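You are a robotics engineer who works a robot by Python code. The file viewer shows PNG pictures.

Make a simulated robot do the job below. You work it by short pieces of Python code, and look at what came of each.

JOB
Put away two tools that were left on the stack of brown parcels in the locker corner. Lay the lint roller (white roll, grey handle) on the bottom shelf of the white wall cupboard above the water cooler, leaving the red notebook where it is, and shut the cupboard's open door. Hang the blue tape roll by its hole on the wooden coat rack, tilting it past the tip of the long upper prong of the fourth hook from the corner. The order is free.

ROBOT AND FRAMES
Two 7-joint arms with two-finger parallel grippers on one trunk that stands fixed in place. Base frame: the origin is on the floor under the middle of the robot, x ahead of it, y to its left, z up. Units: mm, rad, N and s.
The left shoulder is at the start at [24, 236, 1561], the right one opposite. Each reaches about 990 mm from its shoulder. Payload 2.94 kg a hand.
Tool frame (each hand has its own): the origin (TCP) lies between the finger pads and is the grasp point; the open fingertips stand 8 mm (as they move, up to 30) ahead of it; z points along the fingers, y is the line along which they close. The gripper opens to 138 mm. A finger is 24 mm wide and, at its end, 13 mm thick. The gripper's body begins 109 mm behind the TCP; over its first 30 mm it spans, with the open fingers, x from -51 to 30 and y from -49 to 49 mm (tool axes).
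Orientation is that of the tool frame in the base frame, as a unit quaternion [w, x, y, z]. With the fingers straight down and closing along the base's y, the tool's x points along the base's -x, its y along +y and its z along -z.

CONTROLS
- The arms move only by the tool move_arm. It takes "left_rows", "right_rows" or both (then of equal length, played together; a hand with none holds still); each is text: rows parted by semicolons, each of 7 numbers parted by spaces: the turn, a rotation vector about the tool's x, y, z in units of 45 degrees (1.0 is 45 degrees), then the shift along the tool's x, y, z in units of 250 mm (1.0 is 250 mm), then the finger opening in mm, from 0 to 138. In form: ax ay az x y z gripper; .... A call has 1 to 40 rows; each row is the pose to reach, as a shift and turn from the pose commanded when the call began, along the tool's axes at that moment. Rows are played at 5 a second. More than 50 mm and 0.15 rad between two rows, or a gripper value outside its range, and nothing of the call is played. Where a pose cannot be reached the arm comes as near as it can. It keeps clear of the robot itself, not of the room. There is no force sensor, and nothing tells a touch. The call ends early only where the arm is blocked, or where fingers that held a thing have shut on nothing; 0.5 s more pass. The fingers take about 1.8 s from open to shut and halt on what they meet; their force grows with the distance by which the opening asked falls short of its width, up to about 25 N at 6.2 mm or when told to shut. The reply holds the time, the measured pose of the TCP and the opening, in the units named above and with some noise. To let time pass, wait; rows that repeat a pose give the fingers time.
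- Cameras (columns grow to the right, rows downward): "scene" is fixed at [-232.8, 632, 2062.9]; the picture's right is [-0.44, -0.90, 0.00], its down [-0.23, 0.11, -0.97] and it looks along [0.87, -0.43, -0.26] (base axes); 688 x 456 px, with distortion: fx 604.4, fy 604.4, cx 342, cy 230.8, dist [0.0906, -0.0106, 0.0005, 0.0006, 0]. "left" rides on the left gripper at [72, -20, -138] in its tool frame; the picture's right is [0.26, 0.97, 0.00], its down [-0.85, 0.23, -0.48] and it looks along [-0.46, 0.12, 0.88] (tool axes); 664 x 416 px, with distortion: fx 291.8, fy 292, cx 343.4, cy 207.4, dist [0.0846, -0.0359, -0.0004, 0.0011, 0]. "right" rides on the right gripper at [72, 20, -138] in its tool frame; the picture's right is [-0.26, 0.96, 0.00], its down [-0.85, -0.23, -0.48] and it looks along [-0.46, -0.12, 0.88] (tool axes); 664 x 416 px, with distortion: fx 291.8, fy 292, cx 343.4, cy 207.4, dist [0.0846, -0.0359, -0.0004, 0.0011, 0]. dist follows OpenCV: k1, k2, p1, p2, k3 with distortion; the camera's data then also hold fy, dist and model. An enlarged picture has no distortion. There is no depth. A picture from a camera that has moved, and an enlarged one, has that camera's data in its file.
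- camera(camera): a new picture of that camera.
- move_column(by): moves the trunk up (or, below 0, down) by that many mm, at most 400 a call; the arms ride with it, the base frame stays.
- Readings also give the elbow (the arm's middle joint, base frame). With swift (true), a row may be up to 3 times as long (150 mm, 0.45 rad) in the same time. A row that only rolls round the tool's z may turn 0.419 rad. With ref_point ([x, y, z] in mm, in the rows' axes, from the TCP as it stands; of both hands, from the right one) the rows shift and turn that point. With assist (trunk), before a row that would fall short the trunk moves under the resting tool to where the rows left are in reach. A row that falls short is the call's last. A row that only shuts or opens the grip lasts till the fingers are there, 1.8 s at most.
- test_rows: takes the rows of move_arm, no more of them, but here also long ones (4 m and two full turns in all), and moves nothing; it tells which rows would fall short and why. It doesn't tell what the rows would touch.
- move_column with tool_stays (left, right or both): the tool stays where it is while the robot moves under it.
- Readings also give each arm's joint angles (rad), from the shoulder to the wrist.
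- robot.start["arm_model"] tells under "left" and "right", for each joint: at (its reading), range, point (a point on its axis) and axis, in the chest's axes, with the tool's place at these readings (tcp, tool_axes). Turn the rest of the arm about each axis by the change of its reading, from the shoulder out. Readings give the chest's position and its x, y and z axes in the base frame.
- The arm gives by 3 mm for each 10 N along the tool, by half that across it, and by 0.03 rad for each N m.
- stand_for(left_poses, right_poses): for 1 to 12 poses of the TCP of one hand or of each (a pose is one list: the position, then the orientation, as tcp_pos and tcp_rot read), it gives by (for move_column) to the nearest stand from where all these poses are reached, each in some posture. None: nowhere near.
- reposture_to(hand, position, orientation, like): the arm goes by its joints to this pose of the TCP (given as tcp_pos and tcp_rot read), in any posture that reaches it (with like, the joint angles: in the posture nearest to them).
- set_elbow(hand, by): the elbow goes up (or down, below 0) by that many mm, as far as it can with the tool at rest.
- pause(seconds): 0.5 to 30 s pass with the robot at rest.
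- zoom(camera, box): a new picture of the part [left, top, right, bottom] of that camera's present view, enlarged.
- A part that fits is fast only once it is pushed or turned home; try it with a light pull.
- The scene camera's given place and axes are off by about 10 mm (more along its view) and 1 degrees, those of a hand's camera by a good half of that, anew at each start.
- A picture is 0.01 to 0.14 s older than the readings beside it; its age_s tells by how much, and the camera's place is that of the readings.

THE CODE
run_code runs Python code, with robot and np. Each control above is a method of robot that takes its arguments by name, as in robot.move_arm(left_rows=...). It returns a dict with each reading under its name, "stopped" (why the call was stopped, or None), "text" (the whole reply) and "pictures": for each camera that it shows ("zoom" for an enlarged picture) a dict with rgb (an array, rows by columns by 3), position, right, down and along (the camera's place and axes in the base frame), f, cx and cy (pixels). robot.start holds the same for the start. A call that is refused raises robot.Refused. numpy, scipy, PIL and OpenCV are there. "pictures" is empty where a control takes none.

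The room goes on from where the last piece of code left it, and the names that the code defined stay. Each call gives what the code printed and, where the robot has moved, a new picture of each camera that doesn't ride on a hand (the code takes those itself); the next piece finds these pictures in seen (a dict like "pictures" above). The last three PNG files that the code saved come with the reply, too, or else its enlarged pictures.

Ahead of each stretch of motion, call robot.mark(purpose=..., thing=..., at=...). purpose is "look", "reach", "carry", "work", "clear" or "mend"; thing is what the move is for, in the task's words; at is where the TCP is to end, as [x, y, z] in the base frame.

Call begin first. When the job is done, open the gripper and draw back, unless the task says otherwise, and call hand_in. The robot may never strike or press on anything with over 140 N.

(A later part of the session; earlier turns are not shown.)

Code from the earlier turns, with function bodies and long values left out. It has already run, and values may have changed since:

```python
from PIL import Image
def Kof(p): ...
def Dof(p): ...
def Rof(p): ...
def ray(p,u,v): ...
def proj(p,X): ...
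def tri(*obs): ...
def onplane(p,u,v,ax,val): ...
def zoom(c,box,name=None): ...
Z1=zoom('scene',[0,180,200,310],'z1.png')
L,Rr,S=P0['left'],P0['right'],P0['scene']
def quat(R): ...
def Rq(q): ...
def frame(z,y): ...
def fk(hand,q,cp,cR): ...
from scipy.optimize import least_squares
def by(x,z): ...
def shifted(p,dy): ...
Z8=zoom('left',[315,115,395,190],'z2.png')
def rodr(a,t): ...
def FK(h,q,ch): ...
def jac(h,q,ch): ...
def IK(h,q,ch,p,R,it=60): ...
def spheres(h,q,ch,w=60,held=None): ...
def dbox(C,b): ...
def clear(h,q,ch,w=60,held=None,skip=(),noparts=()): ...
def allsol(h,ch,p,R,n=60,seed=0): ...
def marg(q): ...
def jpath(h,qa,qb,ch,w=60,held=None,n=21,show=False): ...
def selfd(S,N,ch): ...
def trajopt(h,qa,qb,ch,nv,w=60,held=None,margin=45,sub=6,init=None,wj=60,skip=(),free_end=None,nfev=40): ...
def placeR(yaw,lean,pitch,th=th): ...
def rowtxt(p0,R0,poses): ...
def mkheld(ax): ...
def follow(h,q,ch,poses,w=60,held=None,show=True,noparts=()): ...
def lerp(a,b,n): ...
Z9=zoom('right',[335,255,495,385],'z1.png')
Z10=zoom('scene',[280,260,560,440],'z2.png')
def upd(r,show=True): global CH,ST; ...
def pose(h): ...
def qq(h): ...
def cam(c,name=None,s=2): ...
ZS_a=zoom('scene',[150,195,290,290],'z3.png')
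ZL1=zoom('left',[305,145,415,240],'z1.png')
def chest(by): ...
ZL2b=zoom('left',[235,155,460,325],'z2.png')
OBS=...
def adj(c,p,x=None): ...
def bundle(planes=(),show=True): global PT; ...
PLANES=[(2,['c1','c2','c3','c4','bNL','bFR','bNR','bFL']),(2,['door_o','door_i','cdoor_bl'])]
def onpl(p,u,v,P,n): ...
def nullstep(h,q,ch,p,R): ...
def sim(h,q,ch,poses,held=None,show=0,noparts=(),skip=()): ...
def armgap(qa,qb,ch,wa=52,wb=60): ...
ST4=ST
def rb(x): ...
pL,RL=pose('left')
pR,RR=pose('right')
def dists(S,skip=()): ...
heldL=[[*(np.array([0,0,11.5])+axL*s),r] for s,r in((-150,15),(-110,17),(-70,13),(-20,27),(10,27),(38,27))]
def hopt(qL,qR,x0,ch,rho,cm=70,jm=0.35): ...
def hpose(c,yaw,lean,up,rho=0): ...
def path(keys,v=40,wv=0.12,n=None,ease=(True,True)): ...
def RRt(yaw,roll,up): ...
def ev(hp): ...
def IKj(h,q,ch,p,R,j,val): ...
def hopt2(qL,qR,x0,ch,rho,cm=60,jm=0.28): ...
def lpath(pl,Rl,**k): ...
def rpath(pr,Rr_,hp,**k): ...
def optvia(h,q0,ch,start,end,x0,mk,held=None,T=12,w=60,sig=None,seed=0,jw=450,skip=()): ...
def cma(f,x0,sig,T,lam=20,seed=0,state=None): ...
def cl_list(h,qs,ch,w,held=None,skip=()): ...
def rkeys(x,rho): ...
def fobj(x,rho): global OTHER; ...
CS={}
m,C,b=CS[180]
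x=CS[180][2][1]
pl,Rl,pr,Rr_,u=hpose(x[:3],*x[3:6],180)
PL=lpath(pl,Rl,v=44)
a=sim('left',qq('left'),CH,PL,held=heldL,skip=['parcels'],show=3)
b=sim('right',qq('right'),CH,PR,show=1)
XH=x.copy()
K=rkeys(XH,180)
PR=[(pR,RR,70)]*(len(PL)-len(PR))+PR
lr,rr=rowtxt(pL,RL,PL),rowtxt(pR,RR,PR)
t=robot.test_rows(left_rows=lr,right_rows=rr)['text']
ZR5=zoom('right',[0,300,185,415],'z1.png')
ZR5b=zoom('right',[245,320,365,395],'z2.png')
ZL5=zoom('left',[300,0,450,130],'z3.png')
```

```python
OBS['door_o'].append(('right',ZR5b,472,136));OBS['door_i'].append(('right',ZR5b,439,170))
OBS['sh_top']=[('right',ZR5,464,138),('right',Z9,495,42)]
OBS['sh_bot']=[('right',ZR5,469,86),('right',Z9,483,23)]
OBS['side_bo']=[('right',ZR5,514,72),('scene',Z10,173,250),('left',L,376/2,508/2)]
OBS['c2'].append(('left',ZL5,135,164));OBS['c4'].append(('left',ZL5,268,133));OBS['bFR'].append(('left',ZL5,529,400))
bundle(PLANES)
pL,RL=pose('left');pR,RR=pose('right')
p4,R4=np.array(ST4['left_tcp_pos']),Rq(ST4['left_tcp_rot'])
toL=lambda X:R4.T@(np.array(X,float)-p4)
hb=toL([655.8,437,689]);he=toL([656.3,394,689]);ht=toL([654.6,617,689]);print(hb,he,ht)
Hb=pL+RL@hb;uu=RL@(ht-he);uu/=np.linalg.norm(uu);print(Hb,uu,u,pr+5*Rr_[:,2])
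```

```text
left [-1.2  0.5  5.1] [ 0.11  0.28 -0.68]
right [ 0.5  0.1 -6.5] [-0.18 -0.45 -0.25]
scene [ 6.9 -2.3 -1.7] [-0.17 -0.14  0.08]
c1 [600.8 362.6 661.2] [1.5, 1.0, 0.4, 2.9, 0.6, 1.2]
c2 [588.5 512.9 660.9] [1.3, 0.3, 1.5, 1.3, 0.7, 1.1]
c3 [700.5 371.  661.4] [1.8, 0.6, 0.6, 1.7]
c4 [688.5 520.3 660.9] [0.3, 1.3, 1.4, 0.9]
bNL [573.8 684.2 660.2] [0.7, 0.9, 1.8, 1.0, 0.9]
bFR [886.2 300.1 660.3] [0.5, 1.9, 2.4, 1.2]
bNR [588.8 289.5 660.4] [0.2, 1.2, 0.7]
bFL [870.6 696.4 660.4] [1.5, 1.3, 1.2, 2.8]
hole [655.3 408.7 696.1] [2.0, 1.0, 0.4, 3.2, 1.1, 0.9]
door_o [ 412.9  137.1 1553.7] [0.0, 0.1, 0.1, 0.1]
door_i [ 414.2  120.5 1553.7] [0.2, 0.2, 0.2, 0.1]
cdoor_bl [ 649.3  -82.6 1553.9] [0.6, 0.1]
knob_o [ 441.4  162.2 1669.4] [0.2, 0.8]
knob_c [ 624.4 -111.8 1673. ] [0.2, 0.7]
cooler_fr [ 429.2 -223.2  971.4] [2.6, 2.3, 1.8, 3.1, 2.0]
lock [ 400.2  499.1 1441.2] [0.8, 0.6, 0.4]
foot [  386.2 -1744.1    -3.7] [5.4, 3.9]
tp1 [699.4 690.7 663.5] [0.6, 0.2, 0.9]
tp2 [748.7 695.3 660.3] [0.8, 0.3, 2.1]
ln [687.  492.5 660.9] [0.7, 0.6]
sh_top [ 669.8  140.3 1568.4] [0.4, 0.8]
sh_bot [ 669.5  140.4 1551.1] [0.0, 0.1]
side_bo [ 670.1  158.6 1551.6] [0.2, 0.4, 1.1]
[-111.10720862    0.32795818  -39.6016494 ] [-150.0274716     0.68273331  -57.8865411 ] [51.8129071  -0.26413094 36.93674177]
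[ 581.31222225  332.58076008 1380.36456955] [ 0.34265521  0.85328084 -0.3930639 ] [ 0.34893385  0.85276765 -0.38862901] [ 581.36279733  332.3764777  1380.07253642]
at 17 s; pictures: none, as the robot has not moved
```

```python
pr2=pr+RL@(R4.T@[0,0,-1.5])
K2=[(pR,RR,62),K[2],(pr2-70*Rr_[:,2],Rr_,58),(pr2,Rr_,58)]
PR=path(K2,v=34,wv=.1)
OTHER=spheres('left',qq('left'),CH,52)[0];b=sim('right',qq('right'),CH,PR,show=1);OTHER=None
rr=rowtxt(pR,RR,PR);t=robot.test_rows(right_rows=rr)['text'];print(t)
if t.startswith('every') and b[1][0]>25:
    robot.mark(purpose='reach',thing='lint roller',at=pr2.round().tolist())
    upd(robot.move_arm(right_rows=rr))
    L6=cam('left','l.png');R6=cam('right','r.png')
    for h in('left','right'):print(clear(h,qq(h),CH))
```

```text
[ 2.36  1.47 -1.14  2.19  2.48 -0.88 -0.09] 0.32 0 [ 366.    1. 1420.] [ 200. -518. 1425.] (56, 'bottle', 'finger')
[ 2.37  1.42 -1.17  2.19  2.44 -0.85 -0.04] 0.32 0 [ 370.   21. 1409.] [ 213. -504. 1434.] (58, 'bottle', 'finger')
[ 2.38  1.34 -1.21  2.19  2.39 -0.8   0.03] 0.32 0 [ 377.   51. 1396.] [ 231. -483. 1446.] (60, 'bottle', 'finger')
[ 2.39  1.26 -1.26  2.17  2.34 -0.75  0.1 ] 0.34 0 [ 386.   81. 1385.] [ 248. -459. 1457.] (61, 'bottle', 'finger')
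[ 2.39  1.17 -1.3   2.14  2.29 -0.69  0.16] 0.38 0 [ 399.  111. 1377.] [ 265. -434. 1466.] (57, 'bottle', 'body')
[ 2.4   1.09 -1.35  2.09  2.24 -0.65  0.2 ] 0.42 0 [ 414.  140. 1370.] [ 279. -409. 1472.] (47, 'other', 'finger')
[ 2.4   1.02 -1.38  2.03  2.2  -0.6   0.24] 0.48 0 [ 432.  168. 1367.] [ 293. -383. 1477.] (43, 'other', 'finger')
[ 2.39  0.94 -1.41  1.96  2.17 -0.56  0.27] 0.55 0 [ 452.  195. 1367.] [ 306. -358. 1478.] (37, 'other', 'finger')
[ 2.42  0.9  -1.49  1.93  2.09 -0.45  0.34] 0.55 0 [ 478.  214. 1375.] [ 307. -342. 1484.] (39, 'other', 'finger')
[ 2.48  0.87 -1.62  1.91  1.97 -0.3   0.47] 0.49 0 [ 505.  229. 1386.] [ 298. -326. 1496.] (47, 'other', 'body')
[ 2.62  0.79 -1.87  1.87  1.84 -0.06  0.67] 0.35 0 [ 532.  245. 1396.] [ 272. -291. 1525.] (52, 'other', 'body')
[ 2.7   0.67 -2.    1.78  1.89  0.08  0.7 ] 0.27 0 [ 556.  268. 1402.] [ 258. -247. 1538.] (52, 'door', 'body')
[ 2.65  0.6  -1.98  1.69  1.88  0.06  0.7 ] 0.31 0 [ 570.  297. 1394.] [ 275. -221. 1527.] (52, 'door', 'wrist')
[ 2.64  0.53 -1.99  1.63  1.91  0.08  0.69] 0.32 0 [ 577.  317. 1385.] [ 279. -198. 1522.] (50, 'door', 'wrist')
[ 2.64  0.5  -1.99  1.61  1.93  0.08  0.68] 0.32 0 [ 579.  327. 1380.] [ 281. -186. 1519.] (52, 'door', 'wrist')
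every row is in reach
time: 21.7
left_tcp_pos: [623.4, 436.9, 1344.8]
left_tcp_rot: [0.004, 0.825, 0.564, 0.024]
left_width: 51.2
left_joint angles: [2.393, 0.421, 1.922, 0.969, 0.935, 1.883, 0.274]
left_elbow: [349.5, 228.7, 1460.5]
right_tcp_pos: [578.1, 325.5, 1383.0]
right_tcp_rot: [0.494, -0.461, 0.665, 0.319]
right_width: 56.8
right_joint angles: [2.672, 0.494, -2.03, 1.616, 1.908, 0.11, 0.73]
right_elbow: [271.6, -182.2, 1525.7]
right joints allow a turn about the tool's z of: [3.142, -4.014]
trunk travel left (down, up): [-351.0, 384.0]
chest position: [31.5, 0.1, 1179.2]
chest axes: [[0.9964, 0.0, -0.0852], [0.0, 1.0, -0.0001], [0.0852, 0.0001, 0.9964]]
stopped: None
(69, 'locker', 'fore')
(50, 'door', 'wrist')
at 22 s; pictures: scene, l.png, r.png
```

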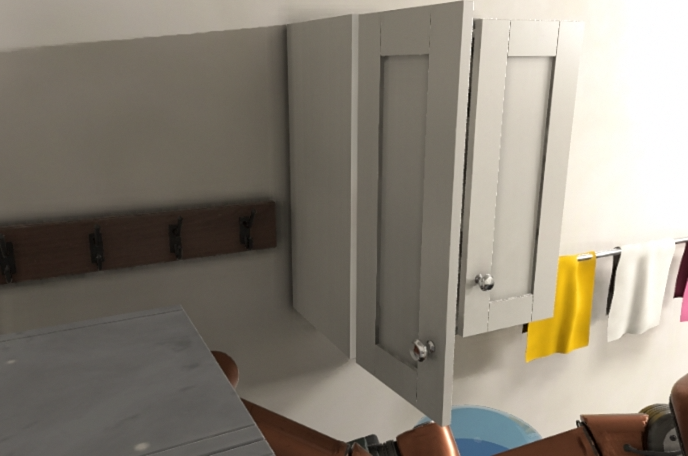

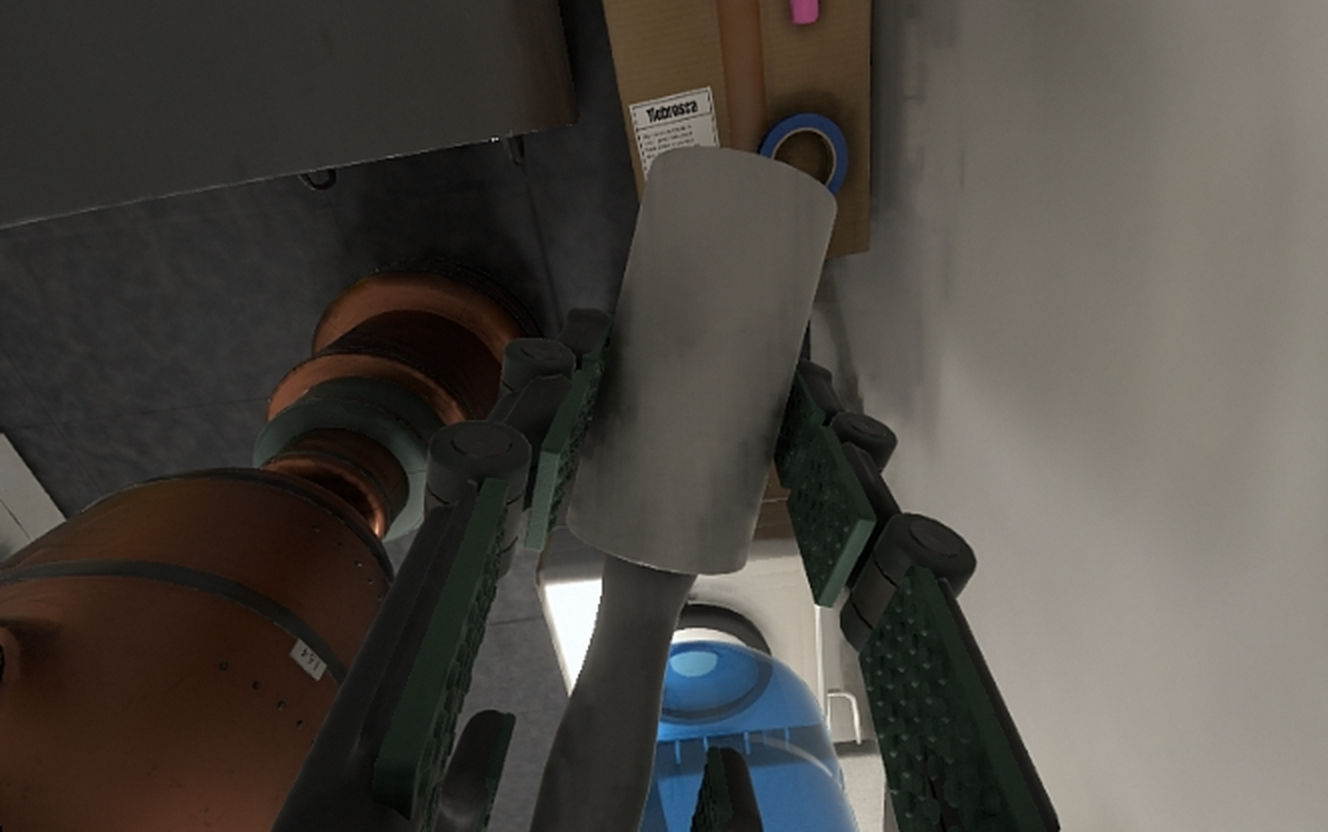

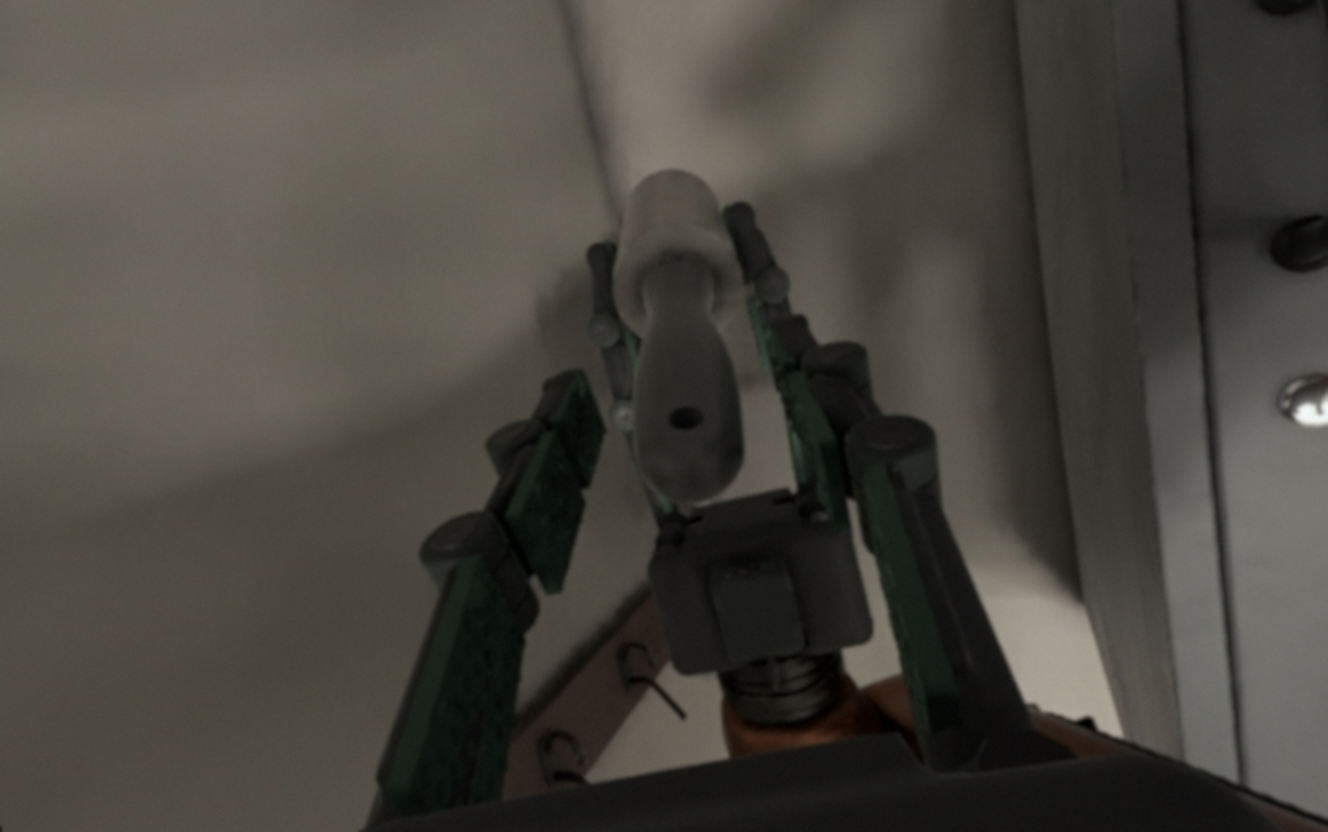

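```python
ST6=ST
def bright(p,name,g=0.55,s=2):
    im=(255*(p['rgb']/255.)**g).astype(np.uint8);Image.fromarray(im).resize((im.shape[1]*s,im.shape[0]*s),Image.LANCZOS).save(name)
ZR6=zoom('right',[240,275,380,400]);bright(ZR6,'z1.png')
ZR6b=zoom('right',[240,70,460,310]);bright(ZR6b,'z2.png')
pL,RL=pose('left');pR,RR=pose('right');A=adj('right',R6)
toR=lambda X:(RR.T@(np.array(X)-pR)).round(1)
hole=pL+RL@toL([656.3,408.7,678]);print('hole underside',toR(hole),proj(A,hole)*2)
for n,X in dict(bulge=[655.8,437,687],end=[656.3,394,687],tip=[654.6,617,687]).items():print(n,toR(pL+RL@toL(X)))
print(toR(onpl(A,685/2,417/2,hole,RR[:,2])))
print('hooks',onplane(A,637/2,680/2,0,935),onplane(A,563/2,775/2,0,935))
```

```text
hole underside [  8.4  -1.4 -20.9] [[659.32684427 430.27637801]]
bulge [ 2.  -0.7  8.1]
end [ -1.8  -1.4 -34.8]
tip [ 18.1   1.2 187.3]
[ 10.3   5.6 -20.9]
hooks [ 935.   712.4 1780.6] [ 935.   565.3 1779.2]
at 22 s; pictures: z1.png, z2.png
```

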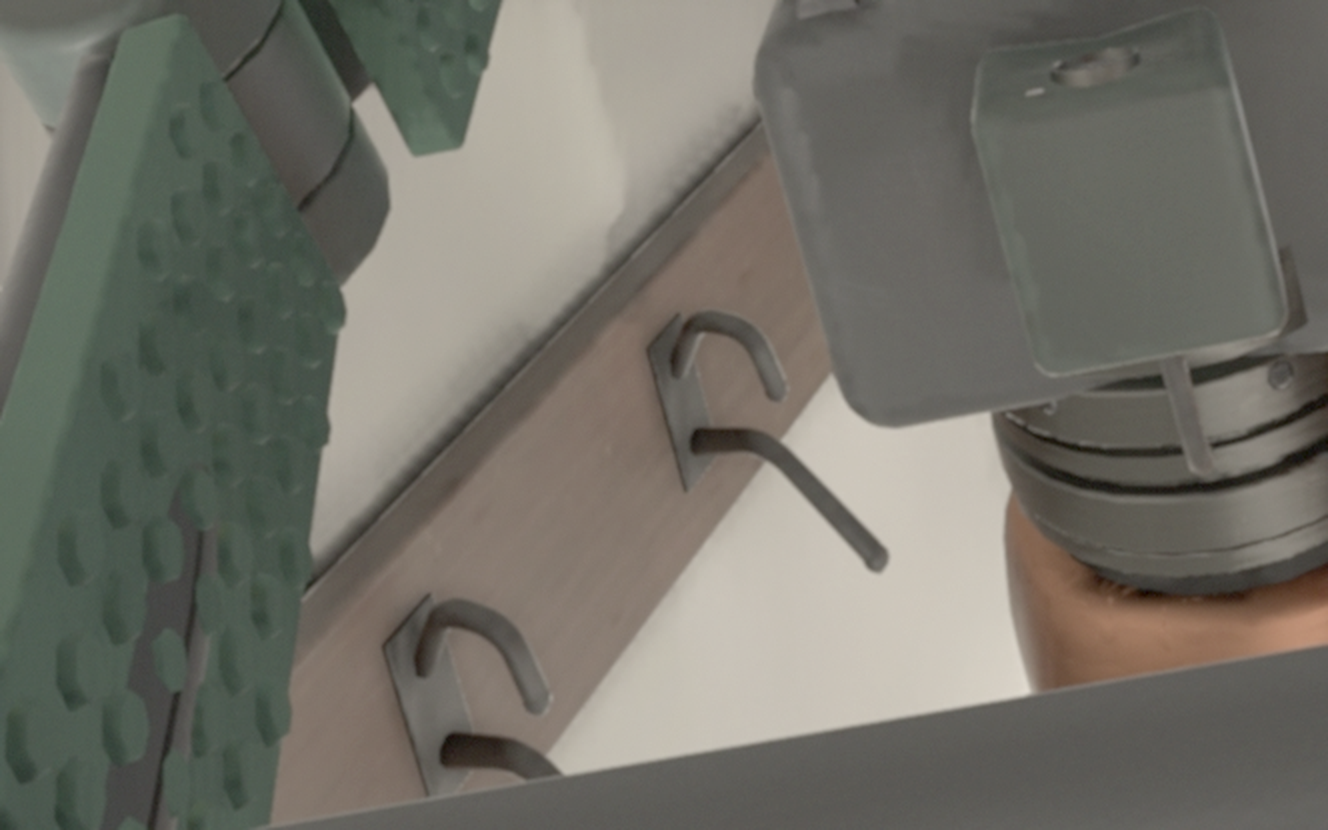

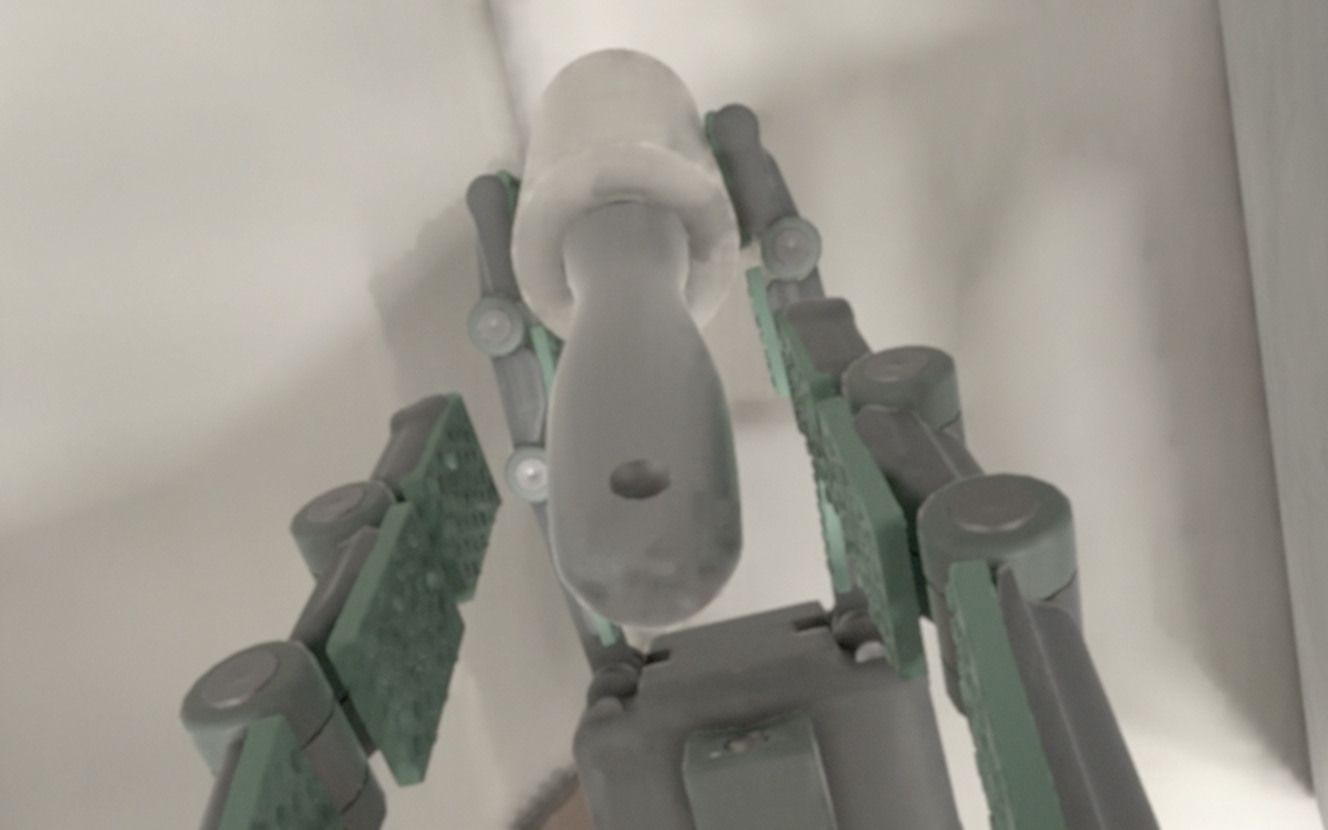

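```python
A=adj('right',ZR6b)
for n,a_,b_,z in(('tip',(460,395),(783,303),22),('kn1',(337,503),(903,362),-18),('kn2',(243,678),(992,505),-55)):
    p1=toR(onpl(A,a_[0]/2,a_[1]/2,pR+RR[:,2]*z,RR[:,2]));p2=toR(onpl(A,b_[0]/2,b_[1]/2,pR+RR[:,2]*z,RR[:,2]));print(n,p1,p2,(p1+p2)/2)
for n,a_,b_,z in(('bulge',(548,440),(733,400),5),('roll',(512,258),(738,215),89)):
    p1=toR(onpl(A,a_[0]/2,a_[1]/2,pR+RR[:,2]*z,RR[:,2]));p2=toR(onpl(A,b_[0]/2,b_[1]/2,pR+RR[:,2]*z,RR[:,2]));print(n,p1,p2,(p1+p2)/2)
A=adj('left',L6)
print([proj(A,pR+RR@[x_,y_,23])[0].round()*2 for y_ in(-28.5,28.5) for x_ in(-12,12)])
A=adj('right',ZR6);print(onplane(A,760/2,125/2,0,935),onplane(A,830/2,375/2,0,935),onplane(A,700/2,440/2,0,935),onplane(A,452/2,750/2,0,935))
```

```text
tip [ 12.  -26.4  22. ] [13.6 32.  22. ] [12.8  2.8 22. ]
kn1 [ 16.1 -37.  -18. ] [ 16.2  43.4 -18. ] [ 16.15   3.2  -18.  ]
kn2 [ 15.5 -38.2 -55. ] [ 15.7  43.6 -55. ] [ 15.6   2.7 -55. ]
bulge [  7.2 -10.3   5. ] [ 6.2 20.1  5. ] [6.7 4.9 5. ]
roll [ 16.1 -22.6  89. ] [12.  30.1 89. ] [14.05  3.75 89.  ]
[array([714., 820.]), array([704., 752.]), array([496., 788.]), array([516., 722.])]
[ 935.   783.1 1693.9] [ 935.   787.2 1805.6] [ 935.   701.1 1772.7] [ 935.   557.1 1772.7]
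at 22 s; pictures: none, as the robot has not moved
```

```python
upd(robot.move_arm(right_rows='0 0 0 0.010 0.005 0.008 48; 0 0 0 0.010 0.005 0.008 20'))
ST7=ST
if 26<ST['right_width']<36:
    robot.mark(purpose='clear',thing='lint roller',at=ST['left_tcp_pos'])
    upd(robot.move_arm(left_rows='0 0 0 0 0 0 84'))
L7=cam('left','l.png');ZR7=zoom('right',[240,70,460,310]);bright(ZR7,'z2.png')
```

```text
time: 22.7
left_tcp_pos: [622.9, 436.4, 1343.7]
left_tcp_rot: [0.004, 0.825, 0.565, 0.024]
left_width: 51.2
left_joint angles: [2.393, 0.419, 1.922, 0.967, 0.935, 1.883, 0.278]
left_elbow: [349.5, 228.7, 1460.5]
right_tcp_pos: [576.9, 328.4, 1379.0]
right_tcp_rot: [0.494, -0.461, 0.665, 0.319]
right_width: 29.9
right_joint angles: [2.681, 0.483, -2.046, 1.618, 1.929, 0.127, 0.723]
right_elbow: [267.3, -179.7, 1524.2]
right joints allow a turn about the tool's z of: [3.142, -4.014]
trunk travel left (down, up): [-351.0, 384.0]
chest position: [31.5, 0.4, 1179.2]
chest axes: [[0.9964, 0.0, -0.0853], [0.0, 1.0, -0.0004], [0.0853, 0.0004, 0.9964]]
stopped: None
time: 24.5
left_tcp_pos: [621.6, 437.5, 1344.4]
left_tcp_rot: [0.005, 0.827, 0.561, 0.023]
left_width: 84.7
left_joint angles: [2.395, 0.419, 1.922, 0.969, 0.934, 1.883, 0.267]
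left_elbow: [347.3, 232.4, 1463.2]
right_tcp_pos: [577.2, 327.9, 1378.7]
right_tcp_rot: [0.494, -0.46, 0.665, 0.319]
right_width: 29.9
right_joint angles: [2.679, 0.483, -2.042, 1.618, 1.925, 0.12, 0.724]
right_elbow: [269.7, -183.5, 1522.2]
left joints allow a turn about the tool's z of: [3.491, -2.793]
trunk travel left (down, up): [-351.0, 384.0]
chest position: [31.4, 0.2, 1179.3]
chest axes: [[0.9964, 0.0, -0.0852], [0.0, 1.0, -0.0003], [0.0852, 0.0003, 0.9964]]
stopped: None
at 25 s; pictures: scene, l.png, z2.png
```

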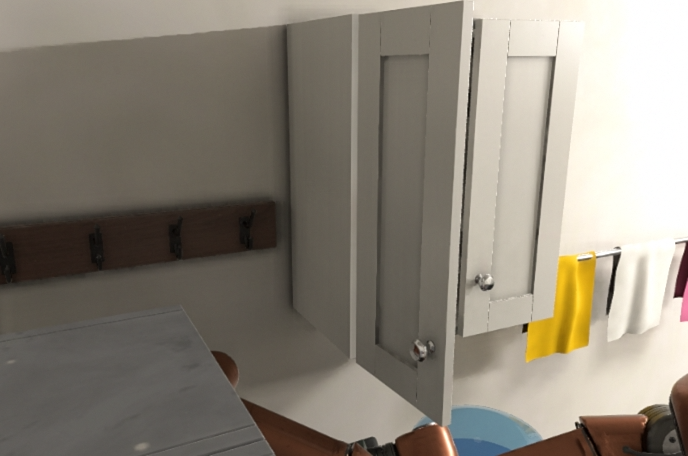

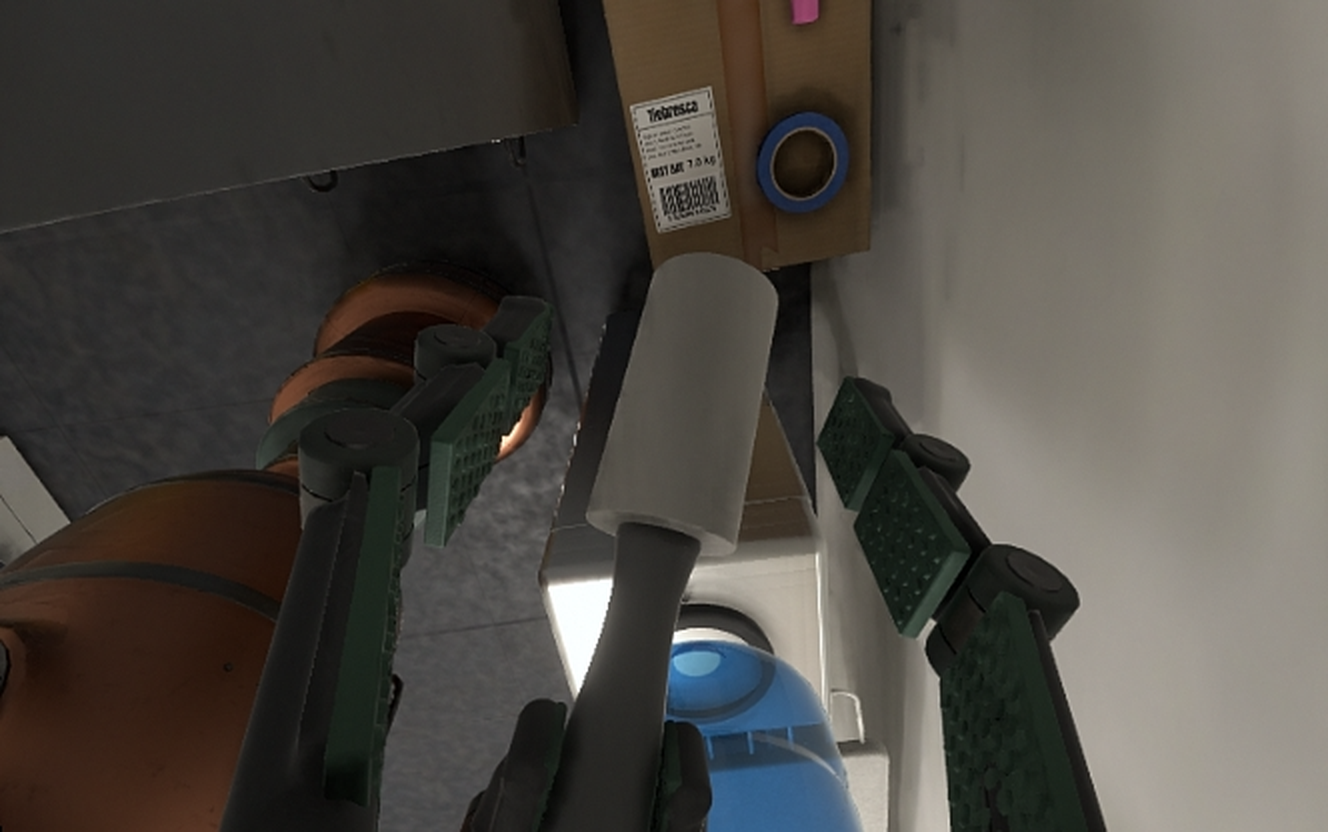

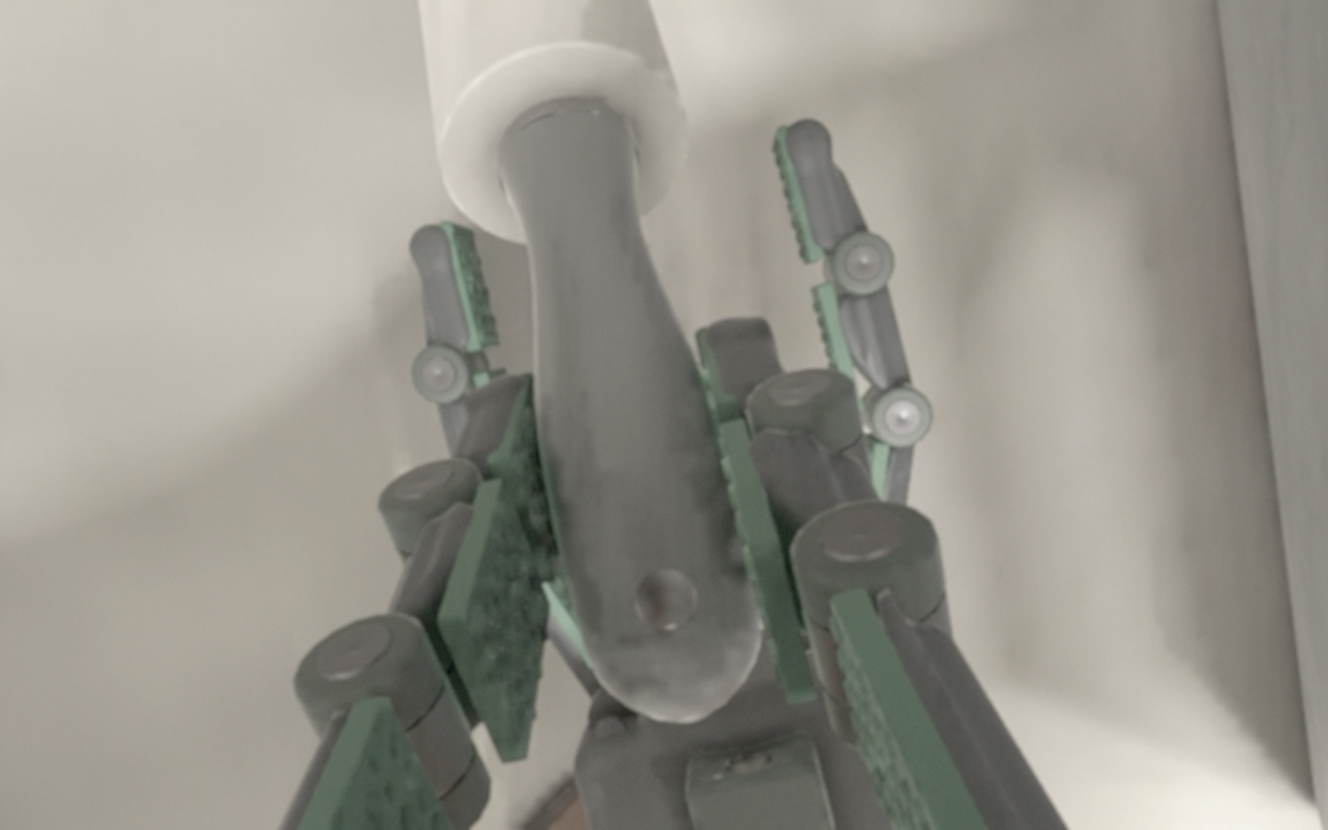

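```python
L8=cam('left','l.png');ZR8=zoom('right',[200,0,500,310]);bright(ZR8,'z2.png')
pL,RL=pose('left');pR,RR=pose('right')
A=adj('right',ZR7)
for n,(u_,v_) in dict(hole=(666,598),end=(690,722),rollbase=(562,143)).items():print(n,toR(onpl(A,u_/2,v_/2,pR+RR[:,1]*2.8,RR[:,1])))
print(tri((A,562/2,143/2),(adj('left',L7),662/2,533/2)))
X=tri((A,562/2,143/2),(adj('left',L7),662/2,533/2))[0];print(toR(X))
```

```text
hole [-10.3   2.8 -20.1]
end [-21.9   2.8 -34.3]
rollbase [49.1  2.8 21.2]
(array([ 604.2,  378.6, 1317.6]), [1.5, 1.5])
[40.7 -4.3 73.2]
at 25 s; pictures: l.png, z2.png
```

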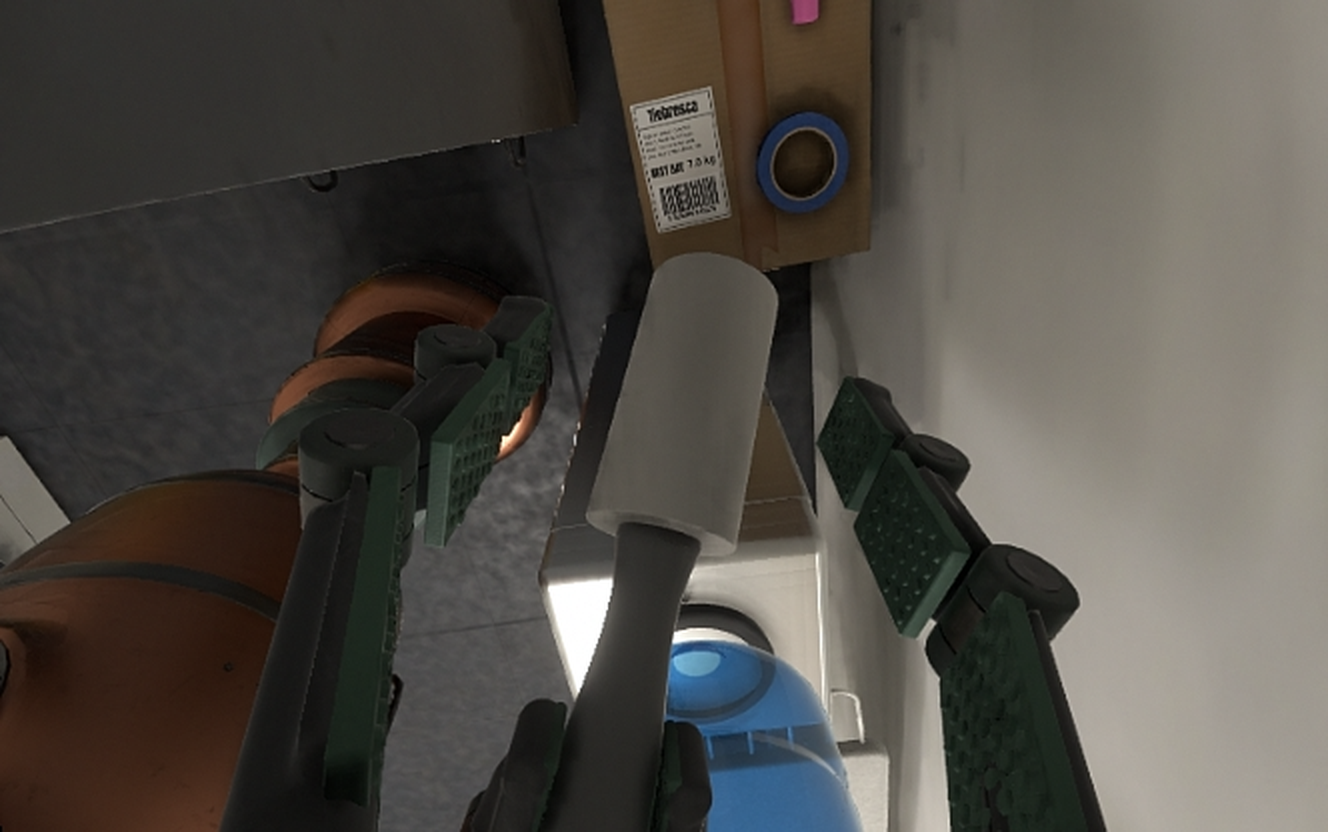

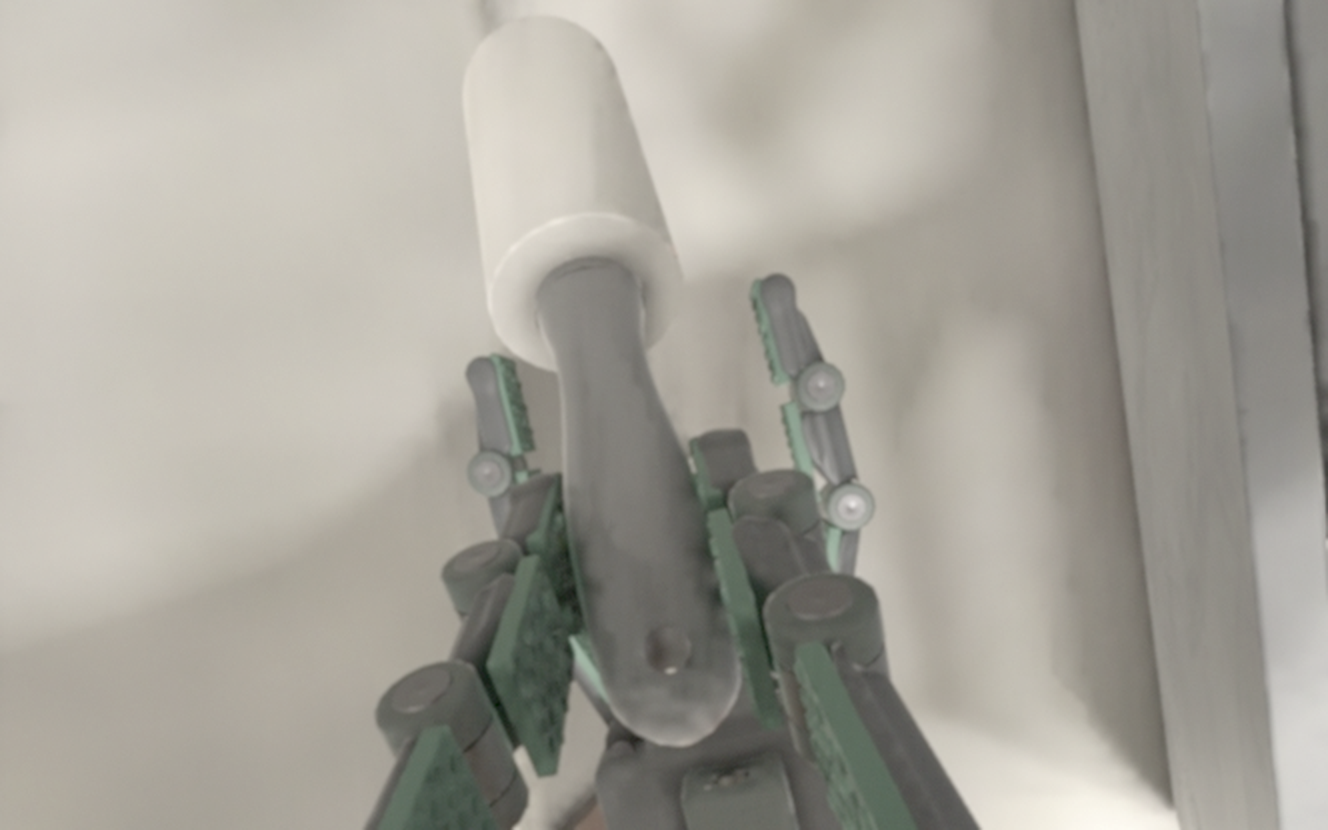

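```python
from scipy.spatial import ConvexHull
def cyl_pts(b,d,r=26,Lh=100,n=48):
    d=d/np.linalg.norm(d);e1=np.cross(d,[0.3,1,0.1]);e1/=np.linalg.norm(e1);e2=np.cross(d,e1);t=np.linspace(0,2*np.pi,n,endpoint=False);c=r*(np.outer(np.cos(t),e1)+np.outer(np.sin(t),e2));return np.vstack([b+c,b+Lh*d+c])
def sil_res(A,X,uv):
    h=ConvexHull(proj(A,X));return (np.array(uv)@h.equations[:,:2].T+h.equations[:,2]).max(1)/A['f']*250
def fit_roll(views,pR,RR,x0):
    def res(x):
        X=cyl_pts(x[:3],np.array([np.tan(x[3]),x[4],1]))@RR.T+pR
        return np.concatenate([sil_res(A,X,np.array(uv)/2) for A,uv in views])
    f=least_squares(res,x0);d=np.array([np.tan(f.x[3]),f.x[4],1]);d/=np.linalg.norm(d);print('base',f.x[:3].round(1),'dir',d.round(3),np.degrees(f.x[3]).round(1),'grip',(f.x[:3]-80*d).round(1),'tip',(f.x[:3]+100*d).round(1),np.abs(f.fun).max().round(1));return f.x[:3],d
vR=(adj('right',ZR8),[(463,95),(490,40),(545,15),(600,42),(645,165),(682,280),(474,200),(489,310),(520,358)])
vL=(adj('left',L8),[(655,273),(700,252),(750,263),(778,300),(757,425),(735,548),(588,513),(622,392),(610,535)])
fit_roll([vR],pR,RR,[40,0,73,.5,0]);fit_roll([vL],pR,RR,[40,0,73,.5,0]);rb_,rd_=fit_roll([vR,vL],pR,RR,[40,0,73,.5,0]);print(RR@rd_)
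ZL8=zoom('left',[305,35,445,130],'z3.png')
```

```text
base [37.9 -3.4 75.6] dir [ 0.511 -0.041  0.858] 30.8 grip [-3.  -0.2  6.9] tip [ 89.1  -7.5 161.4] 0.8
base [36.8 -4.9 73.1] dir [ 0.498 -0.046  0.866] 29.9 grip [-3.  -1.3  3.8] tip [ 86.6  -9.6 159.7] 0.5
base [36.6 -4.1 74.5] dir [ 0.522 -0.045  0.851] 31.5 grip [-5.2 -0.4  6.4] tip [ 88.9  -8.6 159.7] 1.8
[ 0.30558772  0.57653221 -0.75777752]
at 25 s; pictures: z3.png
```

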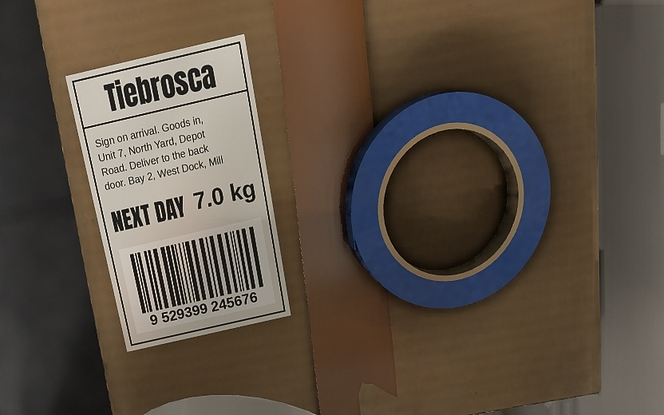

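```python
def ringpts(p,c0,z,r0,r1):
    # edge between the tan core and the blue face
    out=[];im=p['rgb'].astype(float);B=im[...,2]-im[...,0]
    from scipy.ndimage import map_coordinates as mc
    for t in np.linspace(0,2*np.pi,60,endpoint=False):
        rr=np.linspace(r0,r1,120);X=np.column_stack([c0[0]+rr*np.cos(t),c0[1]+rr*np.sin(t),np.full_like(rr,z)]);uv=proj(p,X);v=mc(B,[uv[:,1],uv[:,0]],order=1)
        i=np.where((v[:-1]<0)&(v[1:]>=0))[0]
        if len(i)==1 and v[min(119,i[0]+20)]>15 and v[max(0,i[0]-8)]<-12:out.append(uv[i[0]])
    return np.array(out)
c0=onplane(adj('left',ZL8),451,203,2,686);print(c0)
VW=[adj('left',z) for z in(ZL8,ZL2b,ZL1,Z8)];EP=[ringpts(p,c0,686,30,50) for p in VW];print([len(e) for e in EP])
def rres(x):return np.concatenate([[np.linalg.norm(onpl(p,u_,v_,np.array([0,0,x[2]]),np.array([0,0,1.]))[:2]-x[:2])-x[3] for u_,v_ in e] for p,e in zip(VW,EP)])
f=least_squares(rres,[c0[0],c0[1],686,41],loss='soft_l1');print(f.x.round(1),f.fun.std());TP=f.x
for p,uvs in((VW[0],[(551,190),(455,91),(445,309),(352,205)]),(VW[1],[(470,398),(367,290),(480,186)])):print([round(np.linalg.norm(onplane(p,*uv,2,TP[2])[:2]-TP[:2]),1) for uv in uvs])
OBS['ha_tip']=[('right',ZR6,877/2,559/2),('scene',Z1,12,196)]
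OBS['ha_low']=[('right',ZR6,778/2,391/2),('scene',Z1,30,306)]
OBS['hb_low']=[('right',ZR6,539/2,702/2),('scene',Z1,336,269)]
OBS['hb_pl']=[('right',ZR6,385/2,646/2),('scene',Z1,353,283)]
OBS['ha_pl']=[('right',ZR6,648/2,349/2),('scene',Z1,61,320)]
OBS['c1'].append(('left',ZL8,128,352));OBS['c2'].append(('left',ZL8,65,76));OBS['c3'].append(('left',ZL8,291,315));OBS['c4'].append(('left',ZL8,245,34))
bundle(PLANES,False)
for n in('ha_tip','ha_low','hb_low','hb_pl','ha_pl','c1','sh_top'):print(n,PT[n].round(1))
A=adj('right',ZR6)
print([onplane(A,u_/2,v_/2,1,PT['ha_tip'][1]) for u_,v_ in((700,440),(750,438),(770,448),(877,559))])
A=adj('scene',ZS_a);print([onplane(A,*uv,0,PT['ha_tip'][0]) for uv in((154,111),(501,75))],onplane(adj('scene',Z1),328,163,0,PT['ha_tip'][0]))
```

```text
[793.5 423.7 686. ]
[60, 50, 60, 60]
[793.7 422.6 683.4  41.2] 0.739222056626717
[np.float64(56.9), np.float64(57.2), np.float64(56.3), np.float64(55.8)]
[np.float64(56.8), np.float64(56.9), np.float64(55.2)]
left [-0.8  0.5  5.6] [ 0.11  0.3  -0.69]
right [ 0.8 -0.2 -6.4] [-0.18 -0.43 -0.28]
scene [ 6.2 -1.6 -1.5] [-0.19 -0.18  0.06]
ha_tip [ 863.1  688.1 1801.3]
ha_low [ 886.4  688.7 1739.9]
hb_low [ 886.2  548.9 1740. ]
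hb_pl [ 926.7  538.2 1719.4]
ha_pl [ 926.9  677.8 1719.3]
c1 [601.  362.7 660.7]
sh_top [ 669.8  140.4 1568.1]
[array([ 924.1,  688.1, 1761.8]), array([ 902.5,  688.1, 1758.9]), array([ 895.2,  688.1, 1762. ]), array([ 863.1,  688.1, 1801.2])]
[array([ 863.1,  409.8, 1802. ]), array([ 863.1,  270. , 1802.2])] [ 863.1  549.2 1801.6]
at 25 s; pictures: none, as the robot has not moved
```

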